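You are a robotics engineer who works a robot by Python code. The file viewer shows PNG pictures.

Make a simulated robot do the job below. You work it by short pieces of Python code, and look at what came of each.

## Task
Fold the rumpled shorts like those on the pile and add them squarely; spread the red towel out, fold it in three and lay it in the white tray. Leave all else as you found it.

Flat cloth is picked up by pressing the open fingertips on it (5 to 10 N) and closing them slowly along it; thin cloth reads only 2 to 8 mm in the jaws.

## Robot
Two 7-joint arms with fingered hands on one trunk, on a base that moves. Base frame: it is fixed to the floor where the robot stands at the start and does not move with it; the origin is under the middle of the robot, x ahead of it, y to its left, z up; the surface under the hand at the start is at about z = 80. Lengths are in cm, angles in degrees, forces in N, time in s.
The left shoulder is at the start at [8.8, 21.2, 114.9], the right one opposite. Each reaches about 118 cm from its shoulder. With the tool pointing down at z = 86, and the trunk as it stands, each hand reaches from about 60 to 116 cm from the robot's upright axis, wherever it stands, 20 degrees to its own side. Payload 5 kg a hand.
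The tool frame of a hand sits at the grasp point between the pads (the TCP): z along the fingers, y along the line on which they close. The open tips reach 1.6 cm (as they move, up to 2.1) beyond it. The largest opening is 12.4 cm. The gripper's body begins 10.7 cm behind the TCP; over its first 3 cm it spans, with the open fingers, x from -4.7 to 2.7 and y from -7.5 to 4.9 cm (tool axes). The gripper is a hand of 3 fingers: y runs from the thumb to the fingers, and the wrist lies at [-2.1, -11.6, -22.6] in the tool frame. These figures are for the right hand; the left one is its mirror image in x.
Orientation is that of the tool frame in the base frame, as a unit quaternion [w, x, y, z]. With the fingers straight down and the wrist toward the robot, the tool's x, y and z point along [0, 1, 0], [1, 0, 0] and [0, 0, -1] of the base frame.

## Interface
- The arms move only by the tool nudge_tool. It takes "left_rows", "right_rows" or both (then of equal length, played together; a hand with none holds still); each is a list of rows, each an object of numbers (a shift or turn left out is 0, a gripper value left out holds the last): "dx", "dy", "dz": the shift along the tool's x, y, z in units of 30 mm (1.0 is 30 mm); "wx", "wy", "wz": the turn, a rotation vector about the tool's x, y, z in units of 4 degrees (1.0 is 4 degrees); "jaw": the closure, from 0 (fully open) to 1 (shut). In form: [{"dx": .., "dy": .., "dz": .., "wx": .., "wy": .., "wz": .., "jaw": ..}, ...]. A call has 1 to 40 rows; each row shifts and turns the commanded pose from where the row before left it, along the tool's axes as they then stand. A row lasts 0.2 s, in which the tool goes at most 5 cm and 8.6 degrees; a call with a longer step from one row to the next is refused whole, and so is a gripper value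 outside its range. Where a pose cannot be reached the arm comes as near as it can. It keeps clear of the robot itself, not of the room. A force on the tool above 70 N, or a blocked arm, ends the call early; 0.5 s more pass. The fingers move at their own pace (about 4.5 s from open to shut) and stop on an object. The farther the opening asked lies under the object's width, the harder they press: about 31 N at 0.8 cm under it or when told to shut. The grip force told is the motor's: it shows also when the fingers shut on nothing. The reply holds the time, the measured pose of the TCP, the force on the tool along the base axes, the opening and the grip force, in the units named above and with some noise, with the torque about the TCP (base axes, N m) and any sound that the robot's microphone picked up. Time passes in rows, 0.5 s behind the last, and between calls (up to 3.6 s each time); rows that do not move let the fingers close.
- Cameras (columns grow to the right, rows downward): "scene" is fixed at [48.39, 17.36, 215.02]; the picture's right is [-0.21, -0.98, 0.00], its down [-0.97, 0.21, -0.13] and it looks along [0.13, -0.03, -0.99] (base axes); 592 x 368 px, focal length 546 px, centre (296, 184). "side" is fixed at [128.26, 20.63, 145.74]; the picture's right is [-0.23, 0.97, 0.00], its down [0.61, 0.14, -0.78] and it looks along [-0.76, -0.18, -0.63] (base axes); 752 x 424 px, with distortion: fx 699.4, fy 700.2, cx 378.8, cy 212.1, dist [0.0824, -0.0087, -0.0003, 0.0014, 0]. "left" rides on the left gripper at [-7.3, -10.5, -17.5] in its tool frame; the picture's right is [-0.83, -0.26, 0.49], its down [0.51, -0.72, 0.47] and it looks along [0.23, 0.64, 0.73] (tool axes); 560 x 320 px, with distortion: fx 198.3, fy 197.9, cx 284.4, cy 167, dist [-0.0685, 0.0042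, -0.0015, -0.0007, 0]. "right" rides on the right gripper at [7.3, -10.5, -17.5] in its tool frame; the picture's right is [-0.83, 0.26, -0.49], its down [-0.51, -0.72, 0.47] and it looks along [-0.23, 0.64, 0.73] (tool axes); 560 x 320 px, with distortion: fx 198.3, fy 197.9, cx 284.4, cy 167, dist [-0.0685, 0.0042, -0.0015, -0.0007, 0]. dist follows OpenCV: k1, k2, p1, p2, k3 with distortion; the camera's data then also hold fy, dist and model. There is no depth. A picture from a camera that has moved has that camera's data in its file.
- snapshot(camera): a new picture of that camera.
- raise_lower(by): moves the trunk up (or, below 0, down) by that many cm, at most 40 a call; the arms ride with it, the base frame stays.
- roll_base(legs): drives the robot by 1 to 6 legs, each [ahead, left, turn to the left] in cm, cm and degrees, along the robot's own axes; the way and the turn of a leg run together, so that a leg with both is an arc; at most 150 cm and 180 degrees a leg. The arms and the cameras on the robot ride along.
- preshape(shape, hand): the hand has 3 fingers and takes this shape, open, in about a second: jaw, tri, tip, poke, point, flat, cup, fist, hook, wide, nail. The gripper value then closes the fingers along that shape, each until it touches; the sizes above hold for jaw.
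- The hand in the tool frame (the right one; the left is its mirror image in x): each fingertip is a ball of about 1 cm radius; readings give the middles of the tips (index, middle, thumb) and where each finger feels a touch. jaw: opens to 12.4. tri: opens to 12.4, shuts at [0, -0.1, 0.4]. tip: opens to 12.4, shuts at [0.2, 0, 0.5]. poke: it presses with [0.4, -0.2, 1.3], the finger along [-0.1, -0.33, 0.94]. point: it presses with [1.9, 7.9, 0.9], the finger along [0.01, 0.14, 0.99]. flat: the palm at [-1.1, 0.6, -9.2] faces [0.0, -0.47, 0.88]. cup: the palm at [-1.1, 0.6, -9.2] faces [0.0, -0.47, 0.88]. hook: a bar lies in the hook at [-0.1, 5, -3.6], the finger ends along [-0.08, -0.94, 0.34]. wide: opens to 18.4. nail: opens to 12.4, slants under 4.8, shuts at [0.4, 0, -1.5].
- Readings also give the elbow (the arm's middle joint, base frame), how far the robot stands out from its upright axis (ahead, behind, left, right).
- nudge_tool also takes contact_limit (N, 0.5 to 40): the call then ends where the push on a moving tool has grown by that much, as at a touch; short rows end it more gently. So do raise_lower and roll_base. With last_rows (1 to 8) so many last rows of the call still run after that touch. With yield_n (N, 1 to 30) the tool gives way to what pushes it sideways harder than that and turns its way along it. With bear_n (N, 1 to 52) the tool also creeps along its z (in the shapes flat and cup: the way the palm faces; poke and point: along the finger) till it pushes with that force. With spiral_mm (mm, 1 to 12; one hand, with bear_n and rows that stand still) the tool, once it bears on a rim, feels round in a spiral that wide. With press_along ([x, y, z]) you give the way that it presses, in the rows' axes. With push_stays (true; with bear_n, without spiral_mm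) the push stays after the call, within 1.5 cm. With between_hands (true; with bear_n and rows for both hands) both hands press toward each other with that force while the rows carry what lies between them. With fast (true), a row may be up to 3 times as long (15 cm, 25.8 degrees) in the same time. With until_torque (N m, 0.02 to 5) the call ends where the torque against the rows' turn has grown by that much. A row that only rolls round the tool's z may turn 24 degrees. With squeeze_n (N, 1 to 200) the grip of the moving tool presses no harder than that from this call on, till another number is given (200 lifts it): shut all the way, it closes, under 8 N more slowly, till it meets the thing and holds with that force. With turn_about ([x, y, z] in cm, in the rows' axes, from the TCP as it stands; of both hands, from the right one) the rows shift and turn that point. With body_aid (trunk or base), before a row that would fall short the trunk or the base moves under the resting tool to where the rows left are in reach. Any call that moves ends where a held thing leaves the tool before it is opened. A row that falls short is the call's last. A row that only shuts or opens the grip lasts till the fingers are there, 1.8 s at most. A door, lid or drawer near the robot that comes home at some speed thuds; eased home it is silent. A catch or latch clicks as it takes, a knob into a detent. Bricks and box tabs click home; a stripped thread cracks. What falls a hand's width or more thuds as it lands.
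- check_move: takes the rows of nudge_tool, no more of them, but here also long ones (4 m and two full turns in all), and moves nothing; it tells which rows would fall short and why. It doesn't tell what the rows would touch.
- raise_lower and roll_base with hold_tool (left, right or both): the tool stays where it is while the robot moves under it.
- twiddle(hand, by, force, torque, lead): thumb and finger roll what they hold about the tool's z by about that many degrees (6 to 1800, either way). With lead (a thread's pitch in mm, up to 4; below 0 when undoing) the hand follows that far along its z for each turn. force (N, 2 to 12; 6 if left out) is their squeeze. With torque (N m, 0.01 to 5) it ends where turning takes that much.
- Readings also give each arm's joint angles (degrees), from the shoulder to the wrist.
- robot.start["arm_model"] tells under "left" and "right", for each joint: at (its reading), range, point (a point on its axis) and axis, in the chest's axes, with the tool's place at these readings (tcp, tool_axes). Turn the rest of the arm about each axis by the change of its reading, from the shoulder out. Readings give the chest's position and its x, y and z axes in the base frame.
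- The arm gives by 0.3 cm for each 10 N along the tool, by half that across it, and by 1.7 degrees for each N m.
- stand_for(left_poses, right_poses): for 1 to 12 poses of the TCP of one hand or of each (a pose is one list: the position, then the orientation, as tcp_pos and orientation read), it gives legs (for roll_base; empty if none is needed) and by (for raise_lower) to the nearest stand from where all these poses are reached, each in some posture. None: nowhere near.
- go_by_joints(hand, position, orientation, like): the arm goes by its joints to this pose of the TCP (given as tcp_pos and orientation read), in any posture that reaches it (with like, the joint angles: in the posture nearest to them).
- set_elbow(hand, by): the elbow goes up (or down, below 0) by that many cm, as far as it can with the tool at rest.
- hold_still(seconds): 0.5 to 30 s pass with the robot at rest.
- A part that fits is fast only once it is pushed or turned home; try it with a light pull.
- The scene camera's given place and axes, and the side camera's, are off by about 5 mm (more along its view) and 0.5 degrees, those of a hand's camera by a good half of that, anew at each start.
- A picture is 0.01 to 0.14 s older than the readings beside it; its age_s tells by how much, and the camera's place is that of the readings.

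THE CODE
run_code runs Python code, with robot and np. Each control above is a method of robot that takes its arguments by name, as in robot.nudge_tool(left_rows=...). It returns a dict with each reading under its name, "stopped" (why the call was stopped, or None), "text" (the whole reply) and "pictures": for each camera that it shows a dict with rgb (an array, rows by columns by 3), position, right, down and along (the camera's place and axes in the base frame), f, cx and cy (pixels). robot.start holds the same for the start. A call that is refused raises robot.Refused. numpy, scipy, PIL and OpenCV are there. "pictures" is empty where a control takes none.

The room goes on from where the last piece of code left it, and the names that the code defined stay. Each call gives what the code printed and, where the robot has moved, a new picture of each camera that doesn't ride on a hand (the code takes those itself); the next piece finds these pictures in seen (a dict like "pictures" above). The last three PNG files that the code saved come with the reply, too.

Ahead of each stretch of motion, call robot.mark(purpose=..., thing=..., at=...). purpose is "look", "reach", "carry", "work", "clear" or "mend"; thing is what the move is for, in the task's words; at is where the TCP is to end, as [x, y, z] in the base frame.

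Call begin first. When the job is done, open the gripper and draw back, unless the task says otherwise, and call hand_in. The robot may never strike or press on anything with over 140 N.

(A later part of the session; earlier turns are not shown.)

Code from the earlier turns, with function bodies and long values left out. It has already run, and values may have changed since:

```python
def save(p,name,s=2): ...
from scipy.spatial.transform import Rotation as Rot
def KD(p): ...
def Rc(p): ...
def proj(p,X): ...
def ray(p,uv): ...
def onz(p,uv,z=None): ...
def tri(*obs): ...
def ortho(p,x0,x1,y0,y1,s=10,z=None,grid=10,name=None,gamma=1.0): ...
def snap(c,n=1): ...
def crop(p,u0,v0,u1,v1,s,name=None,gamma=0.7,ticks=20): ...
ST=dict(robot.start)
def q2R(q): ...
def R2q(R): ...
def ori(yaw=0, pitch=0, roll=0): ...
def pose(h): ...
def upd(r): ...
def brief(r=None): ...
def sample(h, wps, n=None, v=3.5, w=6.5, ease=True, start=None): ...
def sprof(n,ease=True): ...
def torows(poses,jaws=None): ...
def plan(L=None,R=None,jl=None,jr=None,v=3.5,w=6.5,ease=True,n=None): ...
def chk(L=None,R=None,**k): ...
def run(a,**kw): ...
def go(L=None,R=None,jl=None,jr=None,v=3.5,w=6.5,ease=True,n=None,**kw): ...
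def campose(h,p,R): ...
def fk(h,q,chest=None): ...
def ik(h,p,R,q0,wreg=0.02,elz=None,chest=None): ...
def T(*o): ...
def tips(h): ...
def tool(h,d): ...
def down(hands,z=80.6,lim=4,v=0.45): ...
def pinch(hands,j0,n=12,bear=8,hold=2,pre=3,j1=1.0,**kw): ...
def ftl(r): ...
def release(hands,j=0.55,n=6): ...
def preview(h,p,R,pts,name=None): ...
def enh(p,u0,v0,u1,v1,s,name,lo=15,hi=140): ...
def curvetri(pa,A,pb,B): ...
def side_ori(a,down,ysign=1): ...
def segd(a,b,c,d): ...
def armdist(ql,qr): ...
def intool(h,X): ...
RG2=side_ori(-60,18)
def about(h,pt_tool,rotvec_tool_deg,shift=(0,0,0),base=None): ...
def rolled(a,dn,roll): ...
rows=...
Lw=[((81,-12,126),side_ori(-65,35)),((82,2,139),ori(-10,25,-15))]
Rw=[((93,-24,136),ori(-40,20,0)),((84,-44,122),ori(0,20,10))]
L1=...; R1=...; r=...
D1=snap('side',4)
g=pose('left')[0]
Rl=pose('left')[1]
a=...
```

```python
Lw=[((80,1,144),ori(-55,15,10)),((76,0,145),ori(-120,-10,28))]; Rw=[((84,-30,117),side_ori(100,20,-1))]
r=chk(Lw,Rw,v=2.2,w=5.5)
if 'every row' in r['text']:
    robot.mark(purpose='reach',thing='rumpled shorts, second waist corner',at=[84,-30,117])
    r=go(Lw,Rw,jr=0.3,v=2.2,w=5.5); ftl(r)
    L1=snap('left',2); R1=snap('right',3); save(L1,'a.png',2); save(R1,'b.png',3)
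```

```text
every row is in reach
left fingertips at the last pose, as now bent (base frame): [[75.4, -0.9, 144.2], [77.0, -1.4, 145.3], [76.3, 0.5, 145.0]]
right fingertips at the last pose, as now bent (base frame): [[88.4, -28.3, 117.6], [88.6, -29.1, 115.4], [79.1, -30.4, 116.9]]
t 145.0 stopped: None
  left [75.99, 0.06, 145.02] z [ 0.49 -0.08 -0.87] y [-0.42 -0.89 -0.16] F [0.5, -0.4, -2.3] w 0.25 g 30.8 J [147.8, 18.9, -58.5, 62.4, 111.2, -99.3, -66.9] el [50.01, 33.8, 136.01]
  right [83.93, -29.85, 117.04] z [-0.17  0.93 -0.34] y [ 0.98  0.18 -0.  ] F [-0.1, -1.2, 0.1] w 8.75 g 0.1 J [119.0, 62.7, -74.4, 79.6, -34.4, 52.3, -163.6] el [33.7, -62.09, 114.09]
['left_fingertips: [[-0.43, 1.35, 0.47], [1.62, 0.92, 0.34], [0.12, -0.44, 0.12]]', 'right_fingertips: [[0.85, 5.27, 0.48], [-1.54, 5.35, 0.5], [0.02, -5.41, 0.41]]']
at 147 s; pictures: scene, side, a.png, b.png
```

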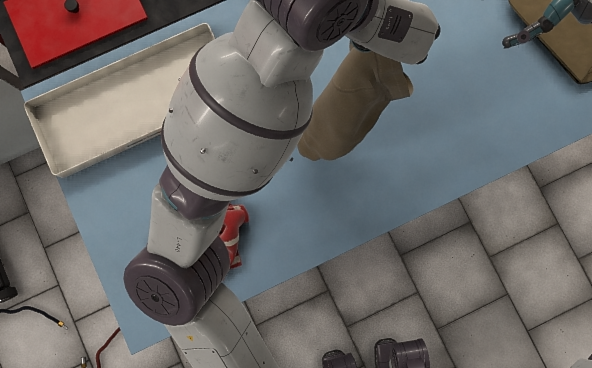

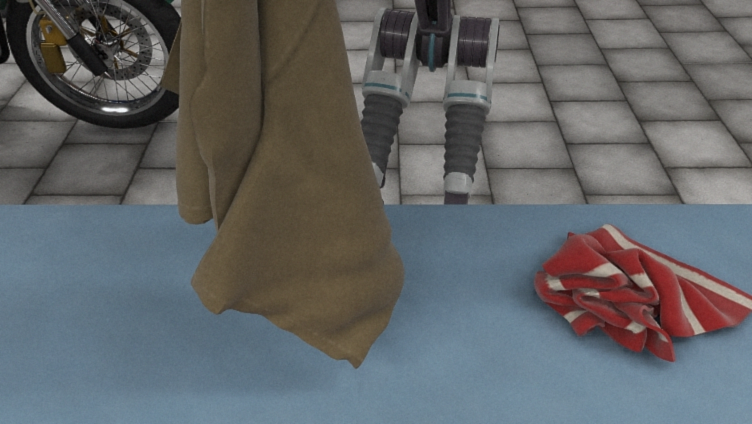

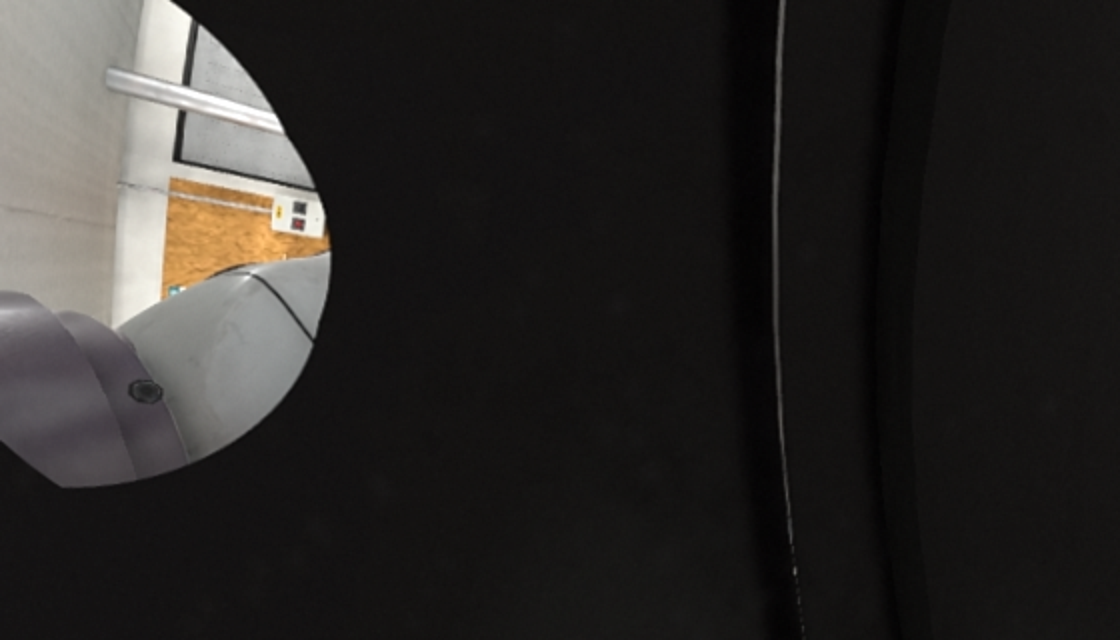

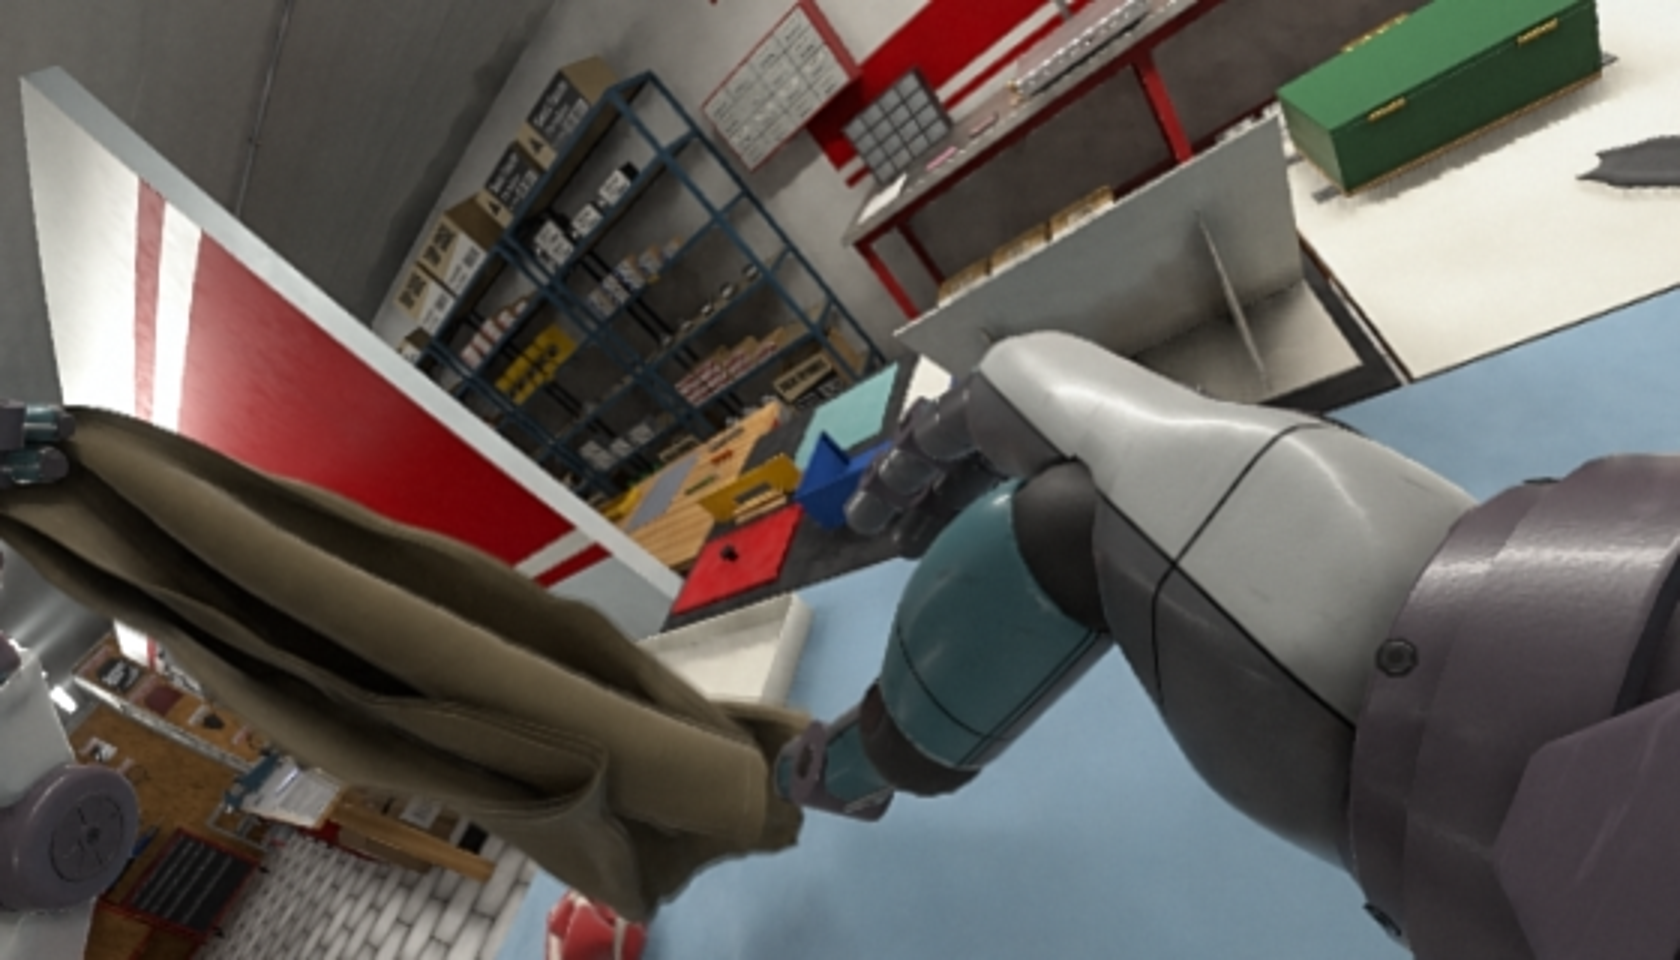

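```python
R1=snap('right',8); S1=snap('scene',8); D1=snap('side',4)
enh(R1,60,190,280,320,7,'a.png',10,120); enh(S1,350,45,430,125,12,'b.png',20,160); enh(D1,140,0,280,240,5,'c.png',15,140);
```

```text
at 148 s; pictures: a.png, b.png, c.png
```

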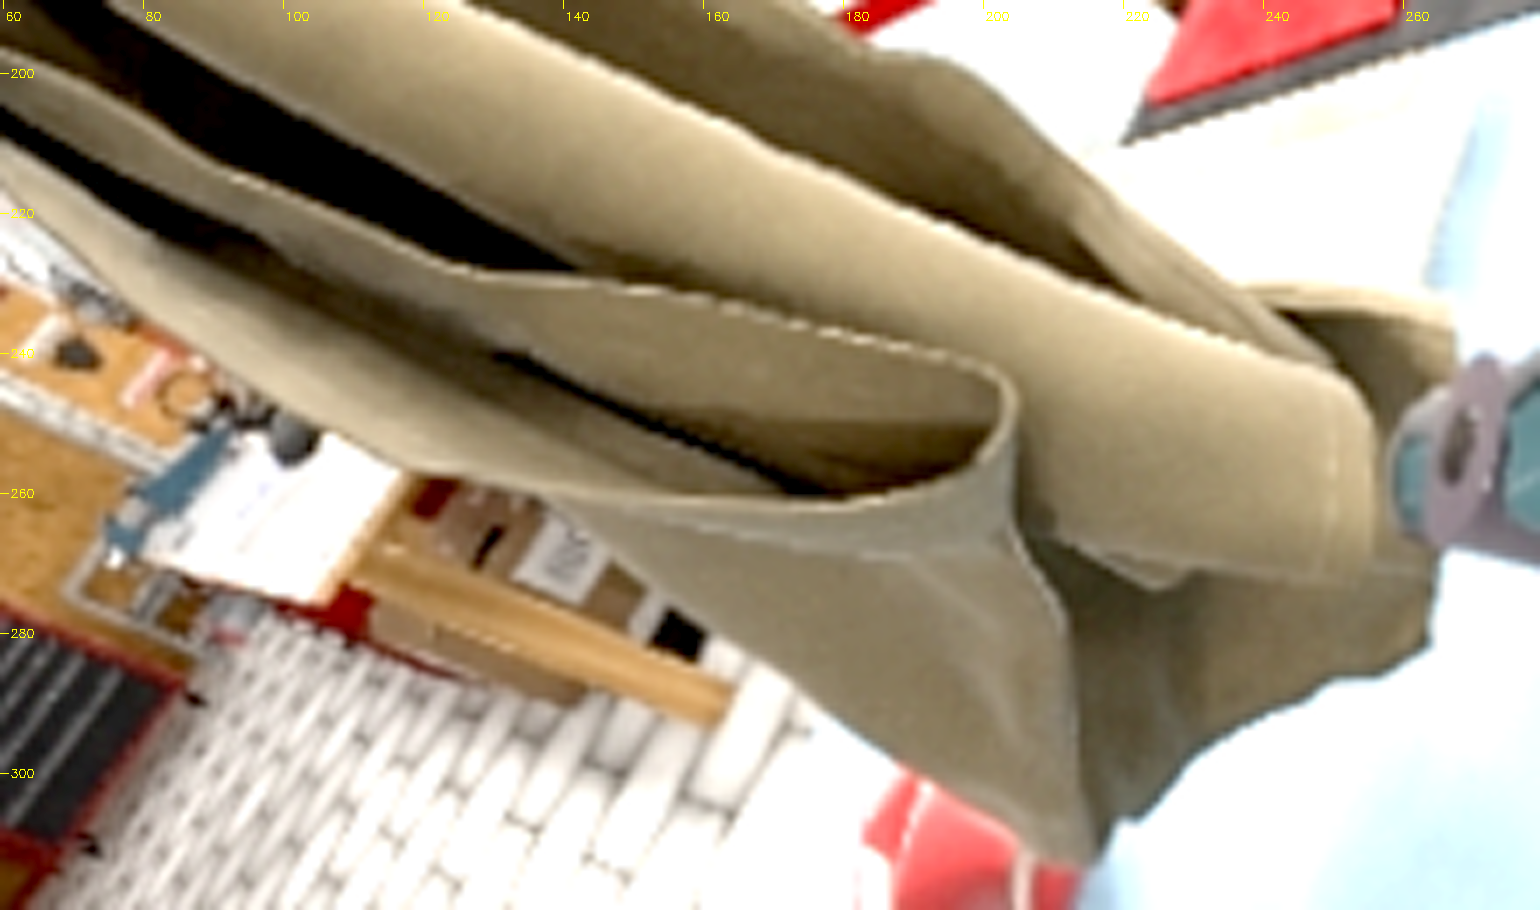

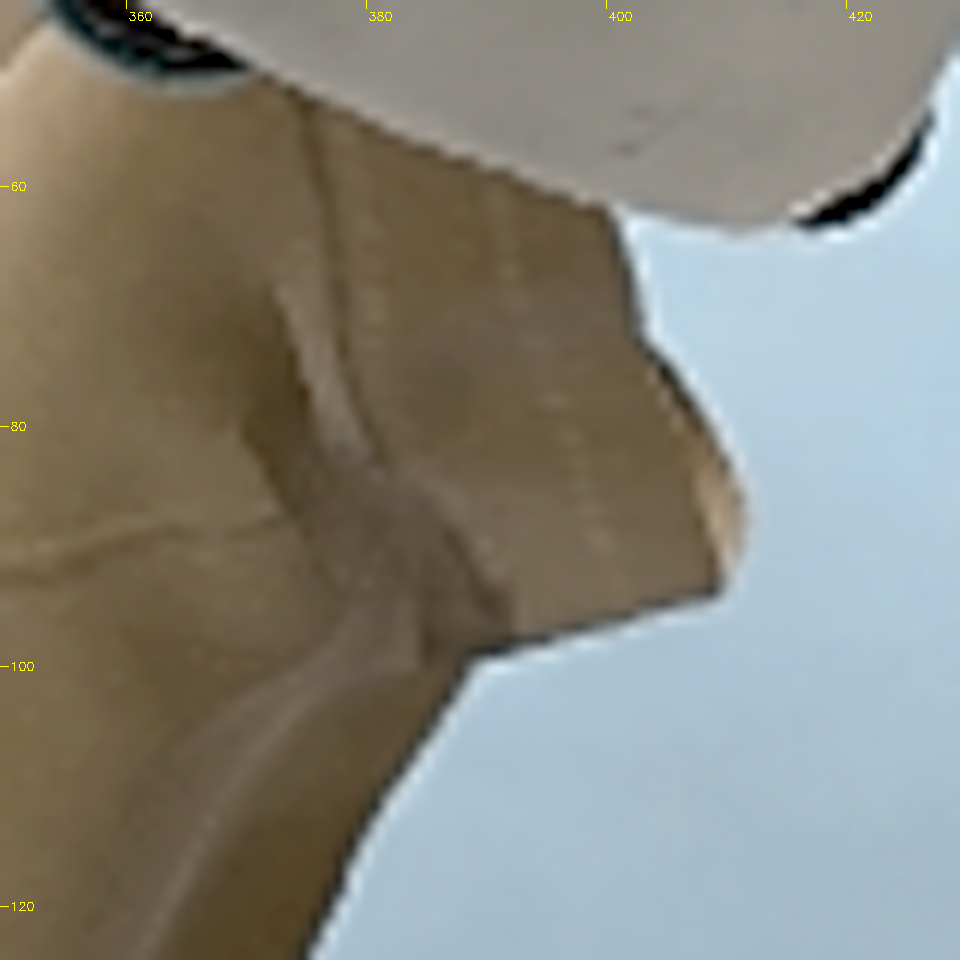

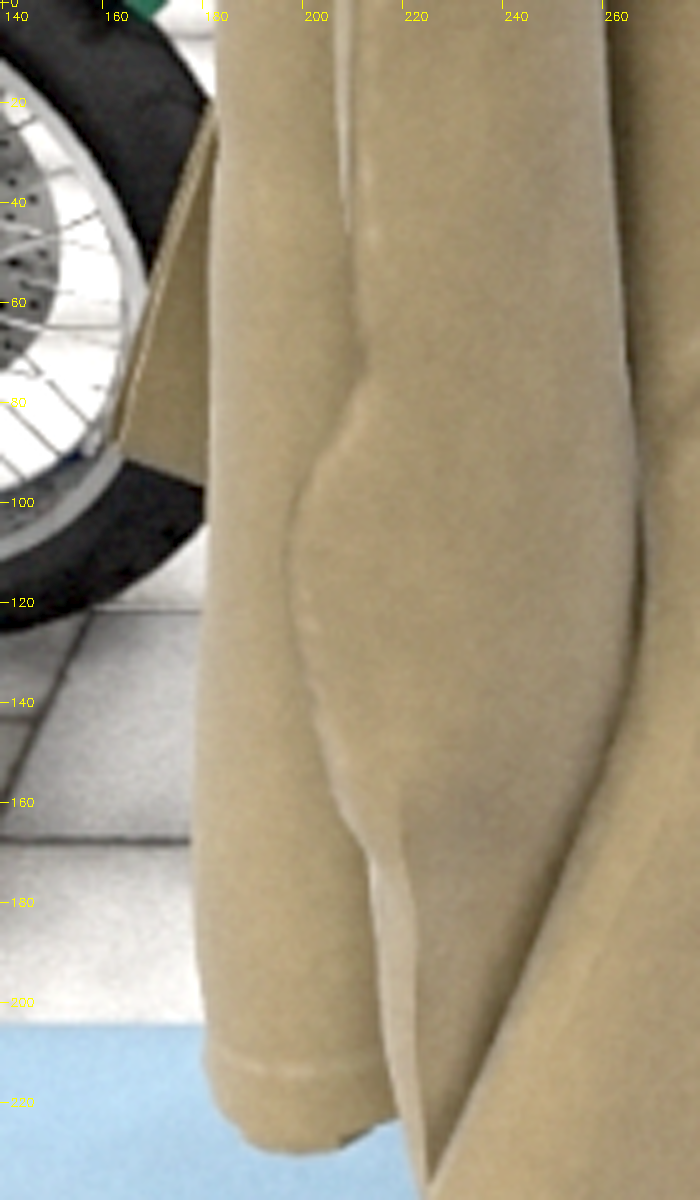

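```python
print('tip',T((R1,(204,247)),(D1,(163,91))),T((R1,(204,247)),(S1,(411.5,88))),T((S1,(411.5,88)),(D1,(163,91))))
Dedge=[(182,22),(174,42),(169,58),(165,76),(163,91)]
print('inner'); curvetri(R1,[(150,230),(170,235),(190,240),(202,243)],D1,Dedge)
print('outer'); curvetri(R1,[(150,261),(170,262),(185,261),(197,256),(203,250)],D1,Dedge)
print('outer S'); curvetri(R1,[(150,261),(170,262),(185,261),(197,256)],S1,[(400,62),(403,73),(407,82),(409.5,93)])
print('seam S'); curvetri(R1,[(170,267),(188,269),(203,266)],S1,[(375,52),(378,72),(382,84),(388,91),(391,97)])
print('fold'); curvetri(R1,[(180,232),(200,245),(220,252),(254,256)],D1,[(182,0),(181,60),(180,120),(178,170),(181,215),(190,228)])
```

```text
tip (array([ 77.7, -11. , 114.3]), array([0.19, 0.19])) (array([ 76.3, -10.9, 114. ]), array([1.42, 1.42])) (array([ 75.4, -11.9, 112.5]), array([0.63, 0.63]))
inner
(150, 230) [ 76.6  -8.1 121.6] 1.13
(170, 235) [ 76.8  -8.9 119.7] 0.0
(190, 240) [ 77.5 -10.2 116.9] 0.0
(202, 243) [ 78.  -10.7 115. ] 0.0
outer
(150, 261) [ 72.8 -10.3 119.5] 0.92
(170, 262) [ 73.5 -10.9 117.9] 0.0
(185, 261) [ 74.5 -11.5 116.2] 0.0
(197, 256) [ 75.9 -11.6 114.9] 0.0
(203, 250) [ 77.1 -11.3 114.4] 0.0
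outer S
(150, 261) [ 72.3  -8.7 119.9] 0.1
(170, 262) [ 73.3  -9.3 117.4] 0.0
(185, 261) [ 74.4  -9.9 115.5] 0.0
(197, 256) [ 75.9 -10.2 114.3] 0.0
seam S
(170, 267) [ 72.9  -6.2 115.9] 0.49
(188, 269) [ 73.7  -6.9 113.1] 0.36
(203, 266) [ 74.9  -7.3 111. ] 0.0
fold
(180, 232) [ 77.9  -8.4 118.5] 0.02
(200, 245) [ 77.7  -9.4 114.5] 0.01
(220, 252) [ 78.2 -10.  110.7] 0.01
(254, 256) [ 80.7 -10.2 103.5] 0.01
at 148 s; pictures: none, as the robot has not moved
```

```python
print(T((R1,(255,258)),(D1,(198,230))))
RG=side_ori(72,15,-1); G=np.array([74.3,-7.4,108.8])
Rw=[((73,-19,110.5),RG),(G,RG)]
r=chk(R=Rw,v=2,w=5)
if 'every row' in r['text']:
    robot.mark(purpose='reach',thing='rumpled shorts, second waist corner',at=[74.3,-7.4,114.5])
    r=go(R=Rw,v=1.8,w=5); print(tips('right'))
    R1=snap('right',4); S1=snap('scene',4); D1=snap('side',3)
    enh(R1,140,80,360,300,6,'a.png',10,130); enh(S1,350,45,470,165,8,'b.png',20,160); enh(D1,60,0,280,240,5,'c.png',15,140);
```

```text
(array([ 81. ,  -8.3, 101.3]), array([0.42, 0.42]))
every row is in reach
right fingertips at the last pose, as now bent (base frame): [[79.6, -8.4, 109.5], [79.4, -9.0, 107.1], [69.3, -5.4, 108.6]]
t 152.1 stopped: None
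  left [76.03, 0.1, 144.93] z [ 0.49 -0.08 -0.87] y [-0.42 -0.89 -0.16] F [0.5, -0.7, -2.6] w 0.25 g 31.2 J [147.8, 18.9, -58.5, 62.4, 111.2, -99.3, -66.9] el [49.99, 33.81, 135.89]
  right [74.35, -7.38, 108.73] z [ 0.3   0.92 -0.26] y [ 0.95 -0.31  0.  ] F [-0.5, -0.5, -0.4] w 8.77 g 0.0 J [111.8, 63.7, -80.3, 126.7, -157.0, 31.9, -34.2] el [32.81, -62.51, 110.69]
[[ 79.6  -8.4 109.4]
 [ 79.5  -9.  107.1]
 [ 69.3  -5.3 108.6]]
at 153 s; pictures: scene, side, a.png, b.png, c.png
```

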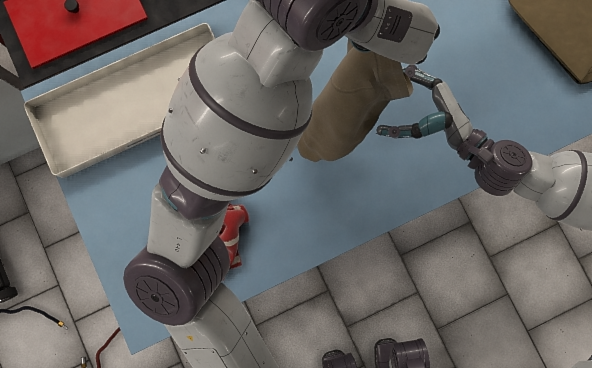

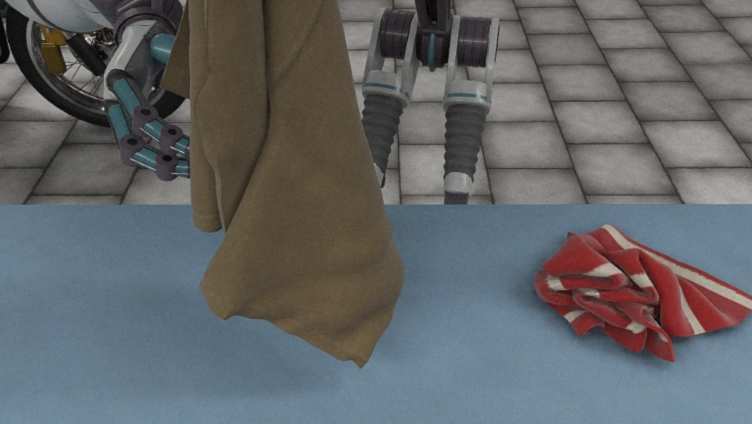

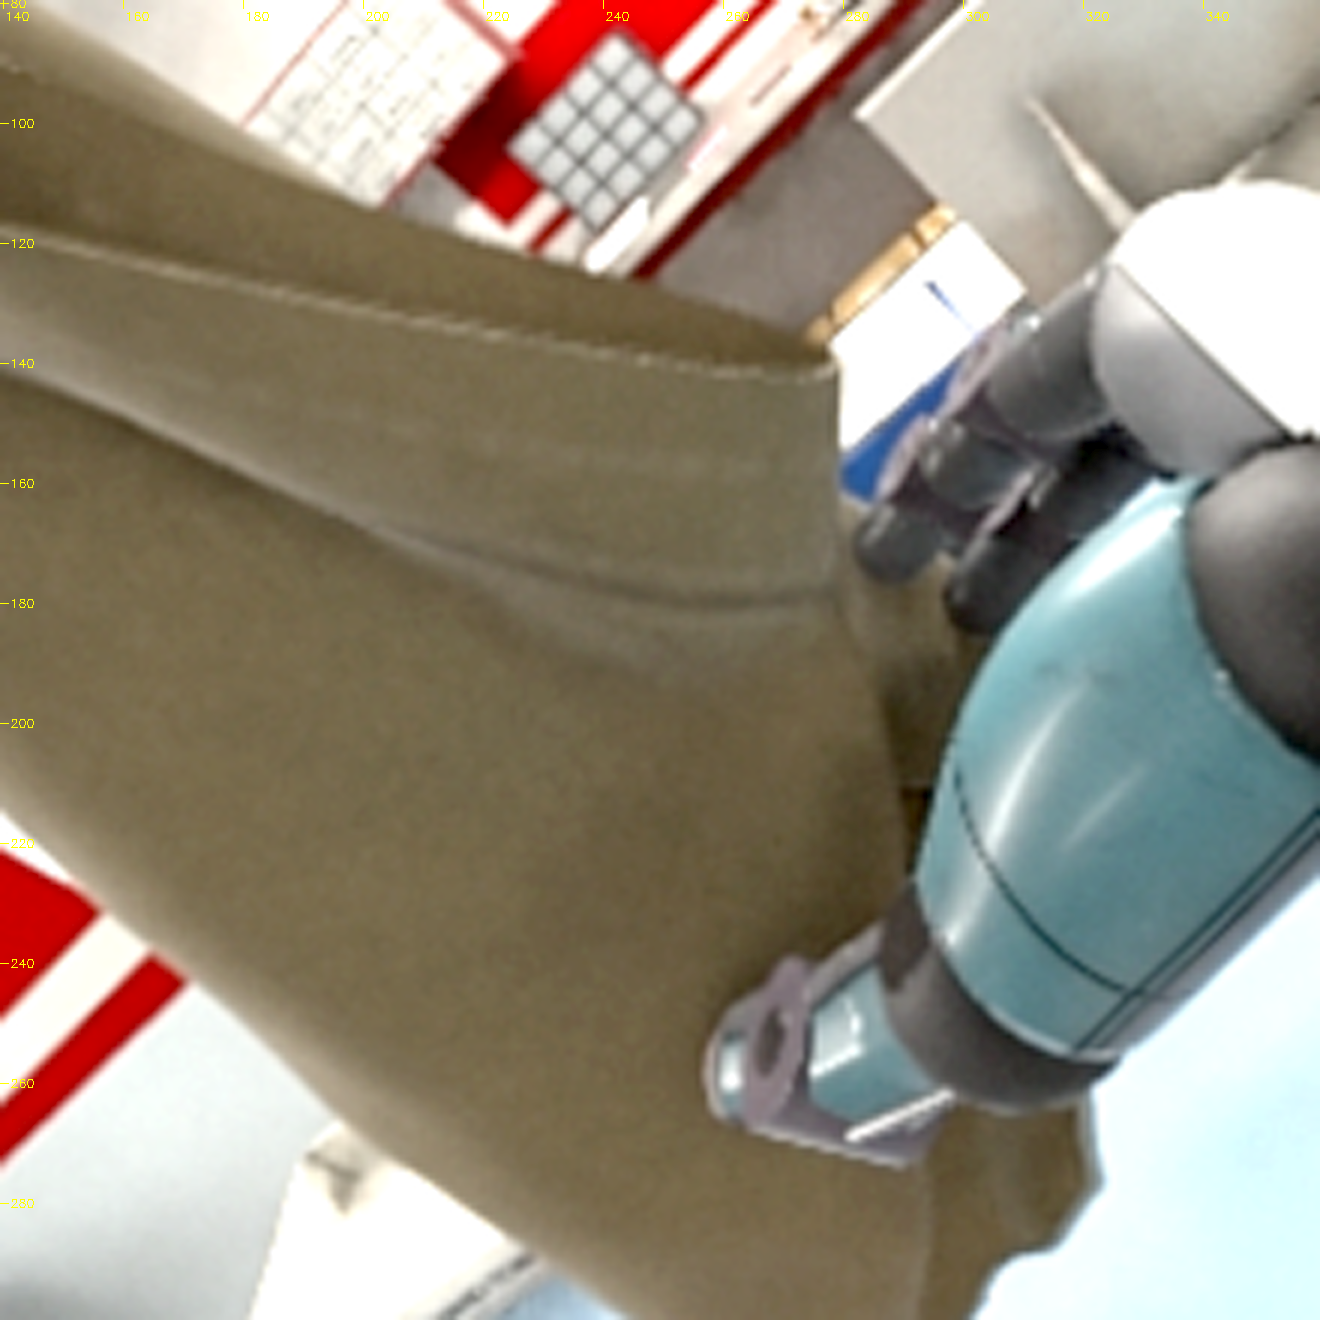

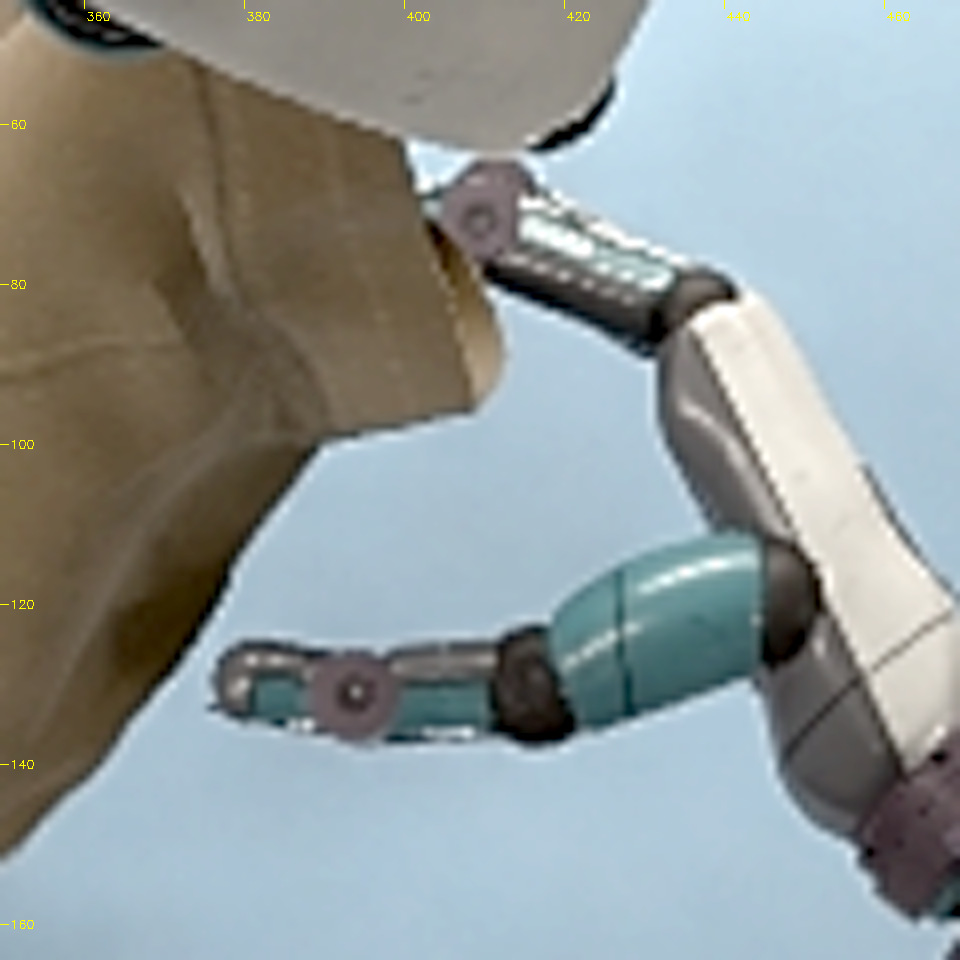

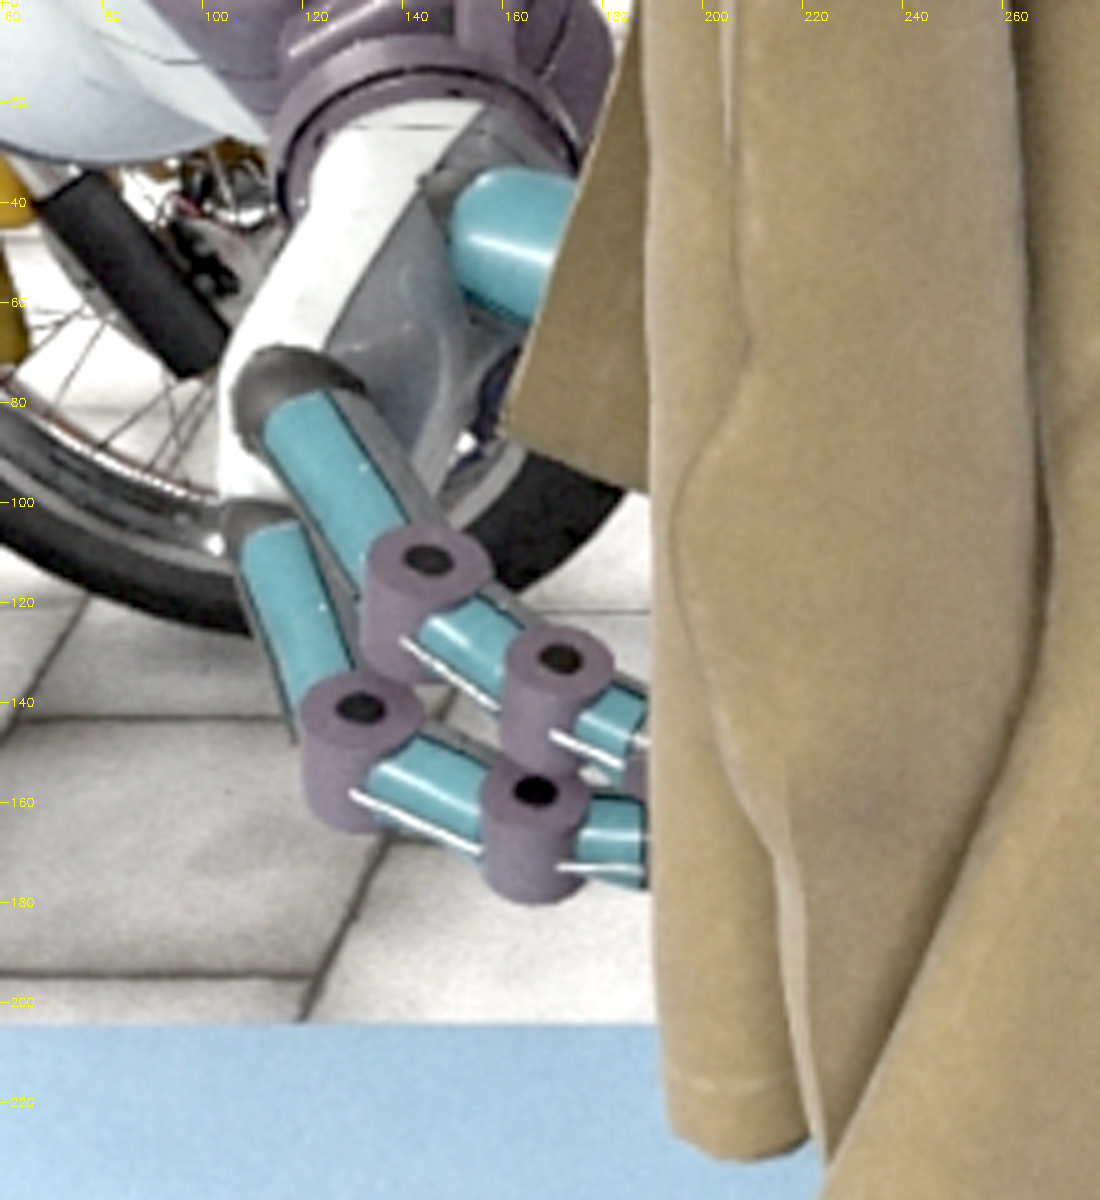

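```python
X,res=tri((R1,(279,140)),(D1,(160,87))); print(X.round(1),res,intool('right',X))
X,res=tri((R1,(279,179)),(D1,(191,99))); print(X.round(1),res,intool('right',X))
r=go(R=[((75.0,-7.6,114.6),RG)],v=1.0); print(tips('right'))
R1=snap('right',4); S1=snap('scene',4); D1=snap('side',3)
enh(R1,160,100,380,320,6,'a.png',10,130); enh(S1,350,45,470,165,8,'b.png',20,160); enh(D1,60,0,280,240,5,'c.png',15,140);
```

```text
[ 77.4 -11.3 114.2] [np.float64(0.20032756670588878), np.float64(0.20032756670590002)] [ 4.6  4.1 -4.1]
[ 74.9  -9.6 112. ] [np.float64(0.4369582712409347), np.float64(0.4369582712409202)] [ 2.6  1.3 -2.7]
t 155.2 stopped: None
  left [76.01, 0.08, 144.97] z [ 0.49 -0.08 -0.87] y [-0.42 -0.89 -0.16] F [0.3, -0.8, -2.5] w 0.25 g 31.1 J [147.8, 18.9, -58.5, 62.4, 111.2, -99.3, -66.9] el [49.99, 33.79, 136.0]
  right [75.01, -7.64, 114.68] z [ 0.29  0.92 -0.26] y [ 0.95 -0.31 -0.  ] F [0.0, 0.0, -0.1] w 8.77 g 0.2 J [119.1, 63.5, -80.5, 125.3, -144.6, 32.8, -40.7] el [33.32, -62.41, 113.81]
[[ 80.3  -8.6 115.3]
 [ 80.1  -9.2 113. ]
 [ 70.   -5.6 114.6]]
at 155 s; pictures: scene, side, a.png, b.png, c.png
```

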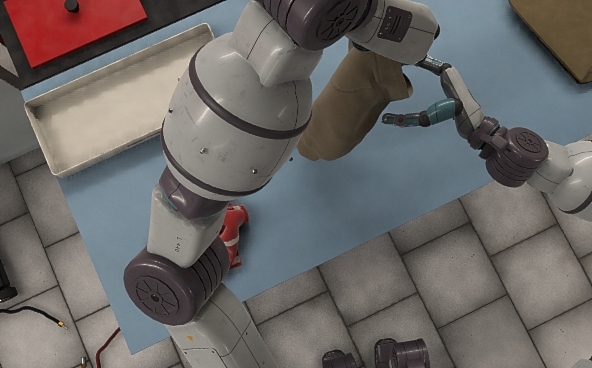

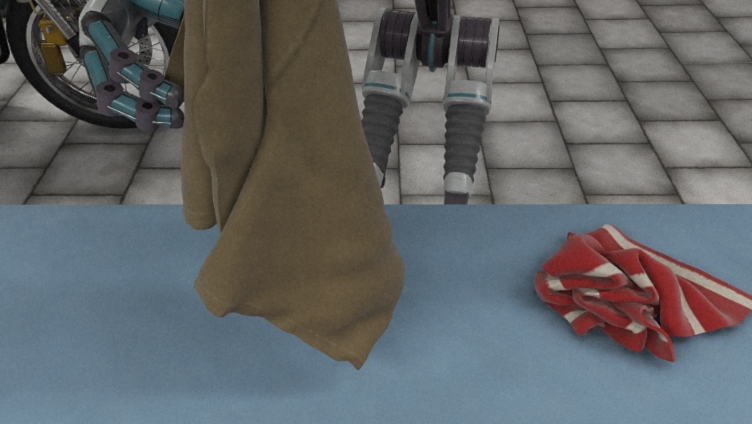

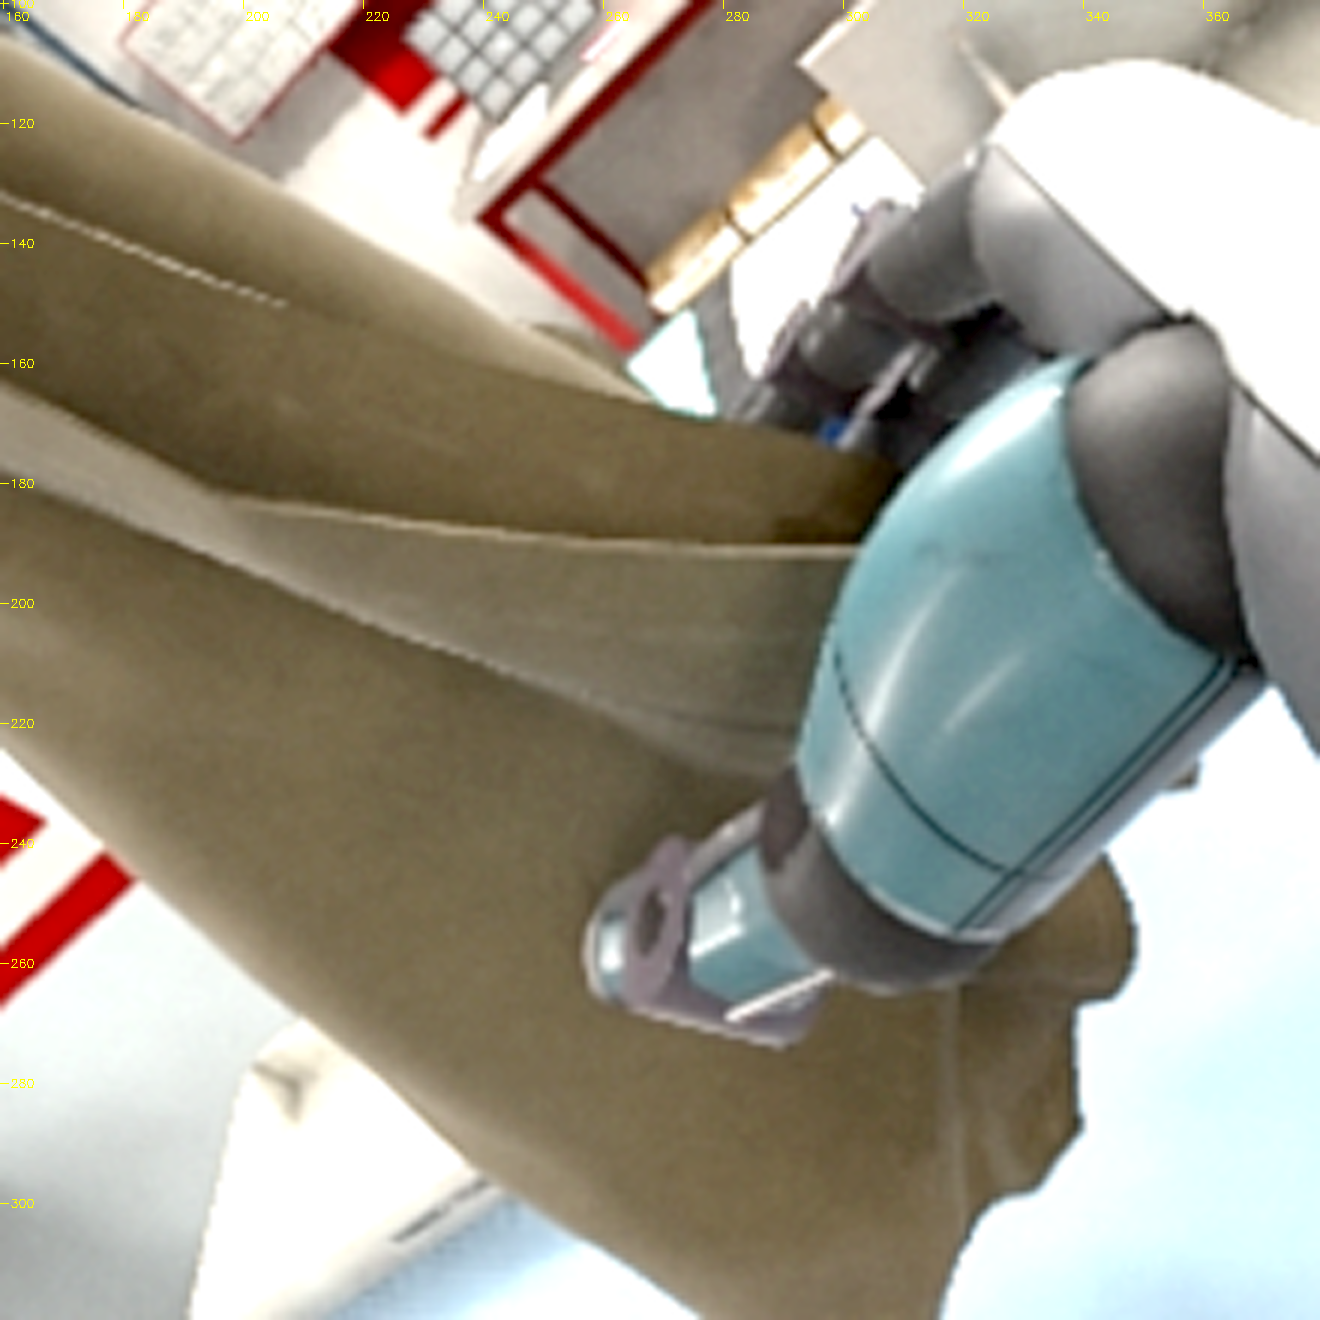

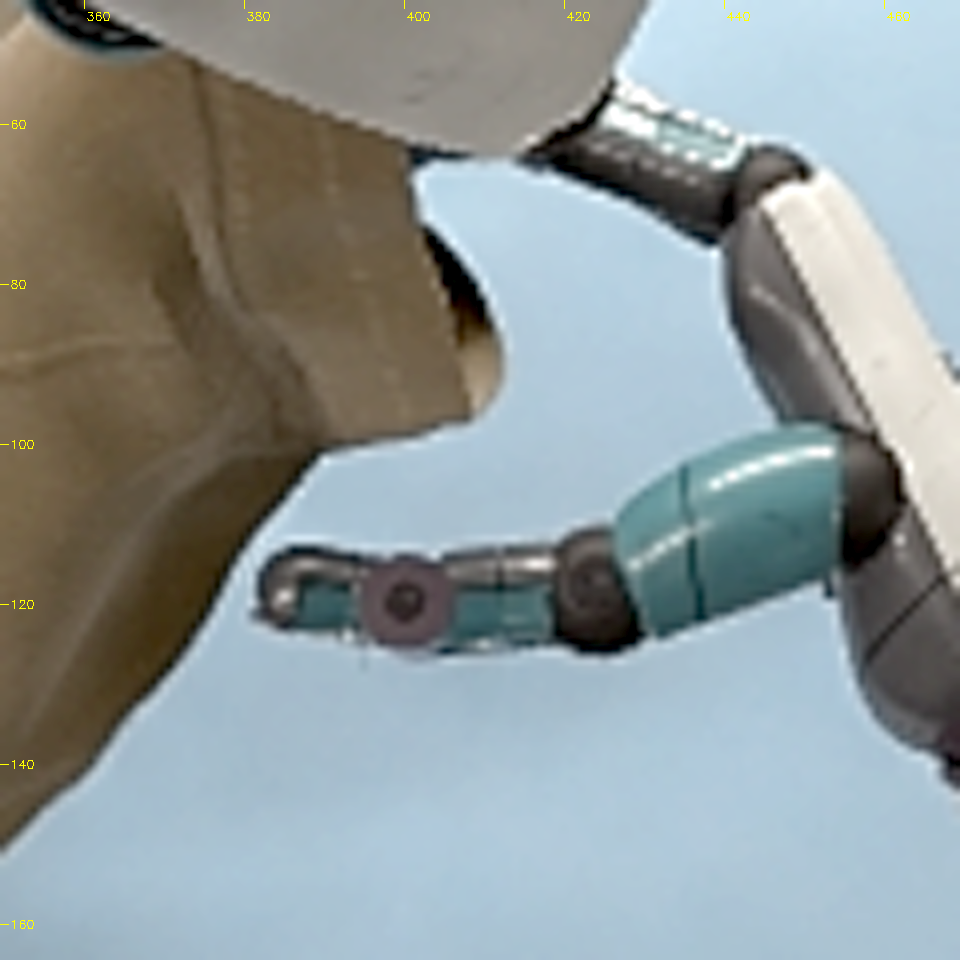

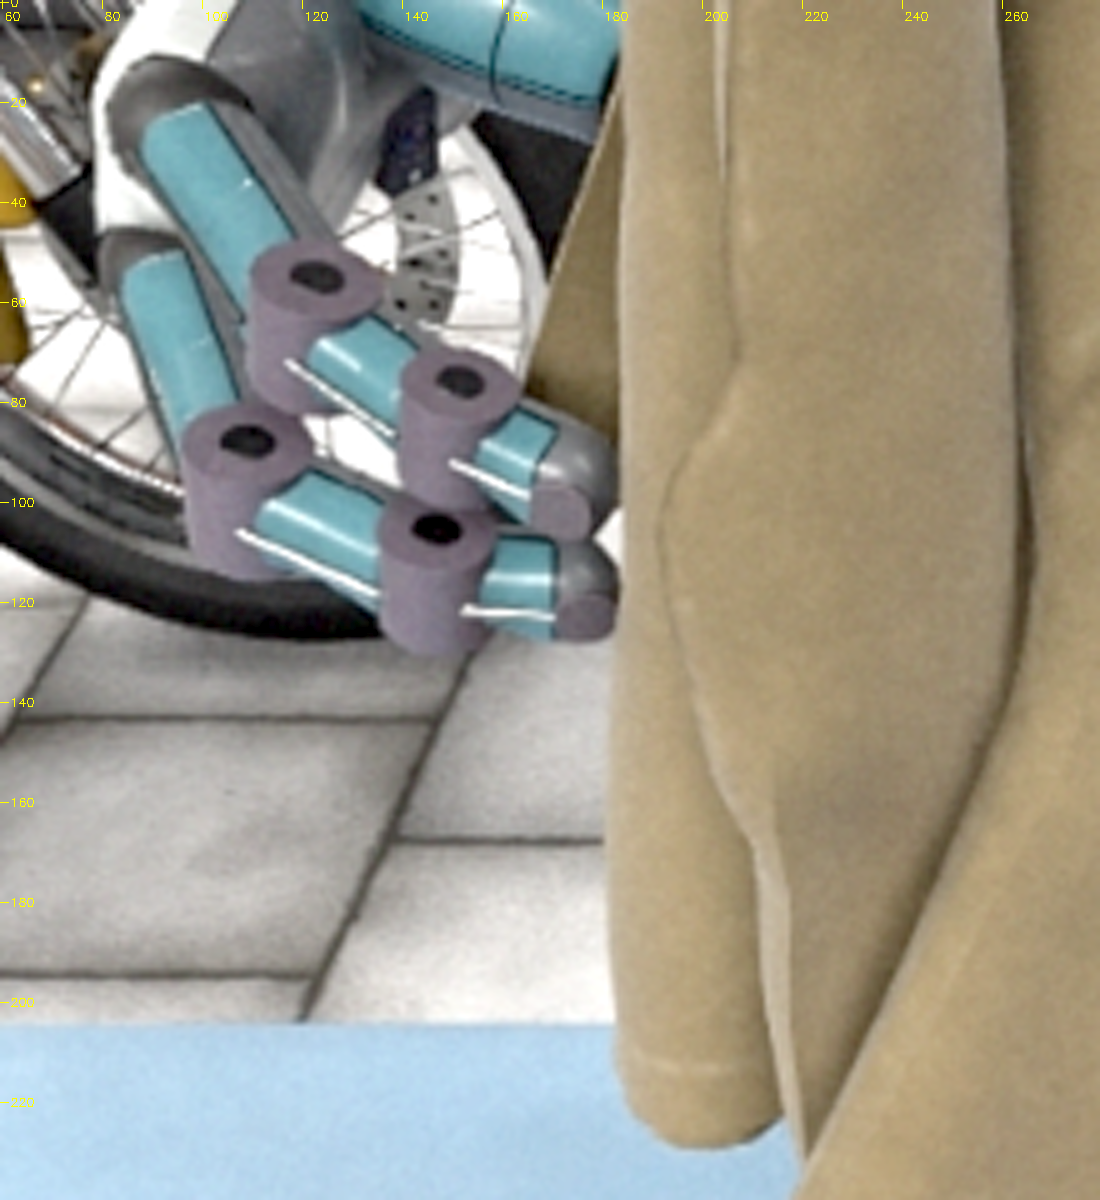

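```python
robot.mark(purpose='work',thing='rumpled shorts, grip the second waist corner',at=[75.4,-8.2,114.8])
a=plan(R=[((75.4,-8.2,114.8),side_ori(80,15,-1))],n=6,ease=False)
rows=[dict(r_,jaw=float(j)) for r_,j in zip(a['right_rows'],np.linspace(.35,.6,6))]+[{'jaw':float(j)} for j in np.linspace(.65,1,8)]+[{'jaw':1.0}]*2
r=upd(robot.nudge_tool(right_rows=rows)); brief(r); ftl(r)
R1=snap('right',2); S1=snap('scene',3); D1=snap('side',2)
enh(R1,160,100,380,320,5,'a.png',10,130); enh(S1,350,45,470,165,8,'b.png',20,160); enh(D1,60,0,280,240,4,'c.png',15,140);
```

```text
t 159.6 stopped: None
  left [76.02, 0.1, 144.96] z [ 0.49 -0.08 -0.87] y [-0.42 -0.89 -0.16] F [0.1, -0.7, -2.6] w 0.25 g 30.6 J [147.8, 18.9, -58.5, 62.4, 111.2, -99.3, -66.9] el [49.99, 33.8, 135.9]
  right [75.36, -8.14, 114.76] z [ 0.17  0.95 -0.26] y [ 0.99 -0.17 -0.  ] F [-0.3, -0.1, 0.0] w 0.29 g 30.6 J [125.2, 64.5, -87.7, 120.6, -129.5, 20.6, -55.7] el [32.59, -62.81, 115.9]
['left_fingertips: [[-0.43, 1.35, 0.47], [1.62, 0.92, 0.34], [0.12, -0.44, 0.12]]', 'right_fingertips: [[1.58, 0.74, 0.38], [-1.45, 0.65, 0.36], [0.25, -0.54, -0.02]]']
at 162 s; pictures: scene, side, a.png, b.png, c.png
```

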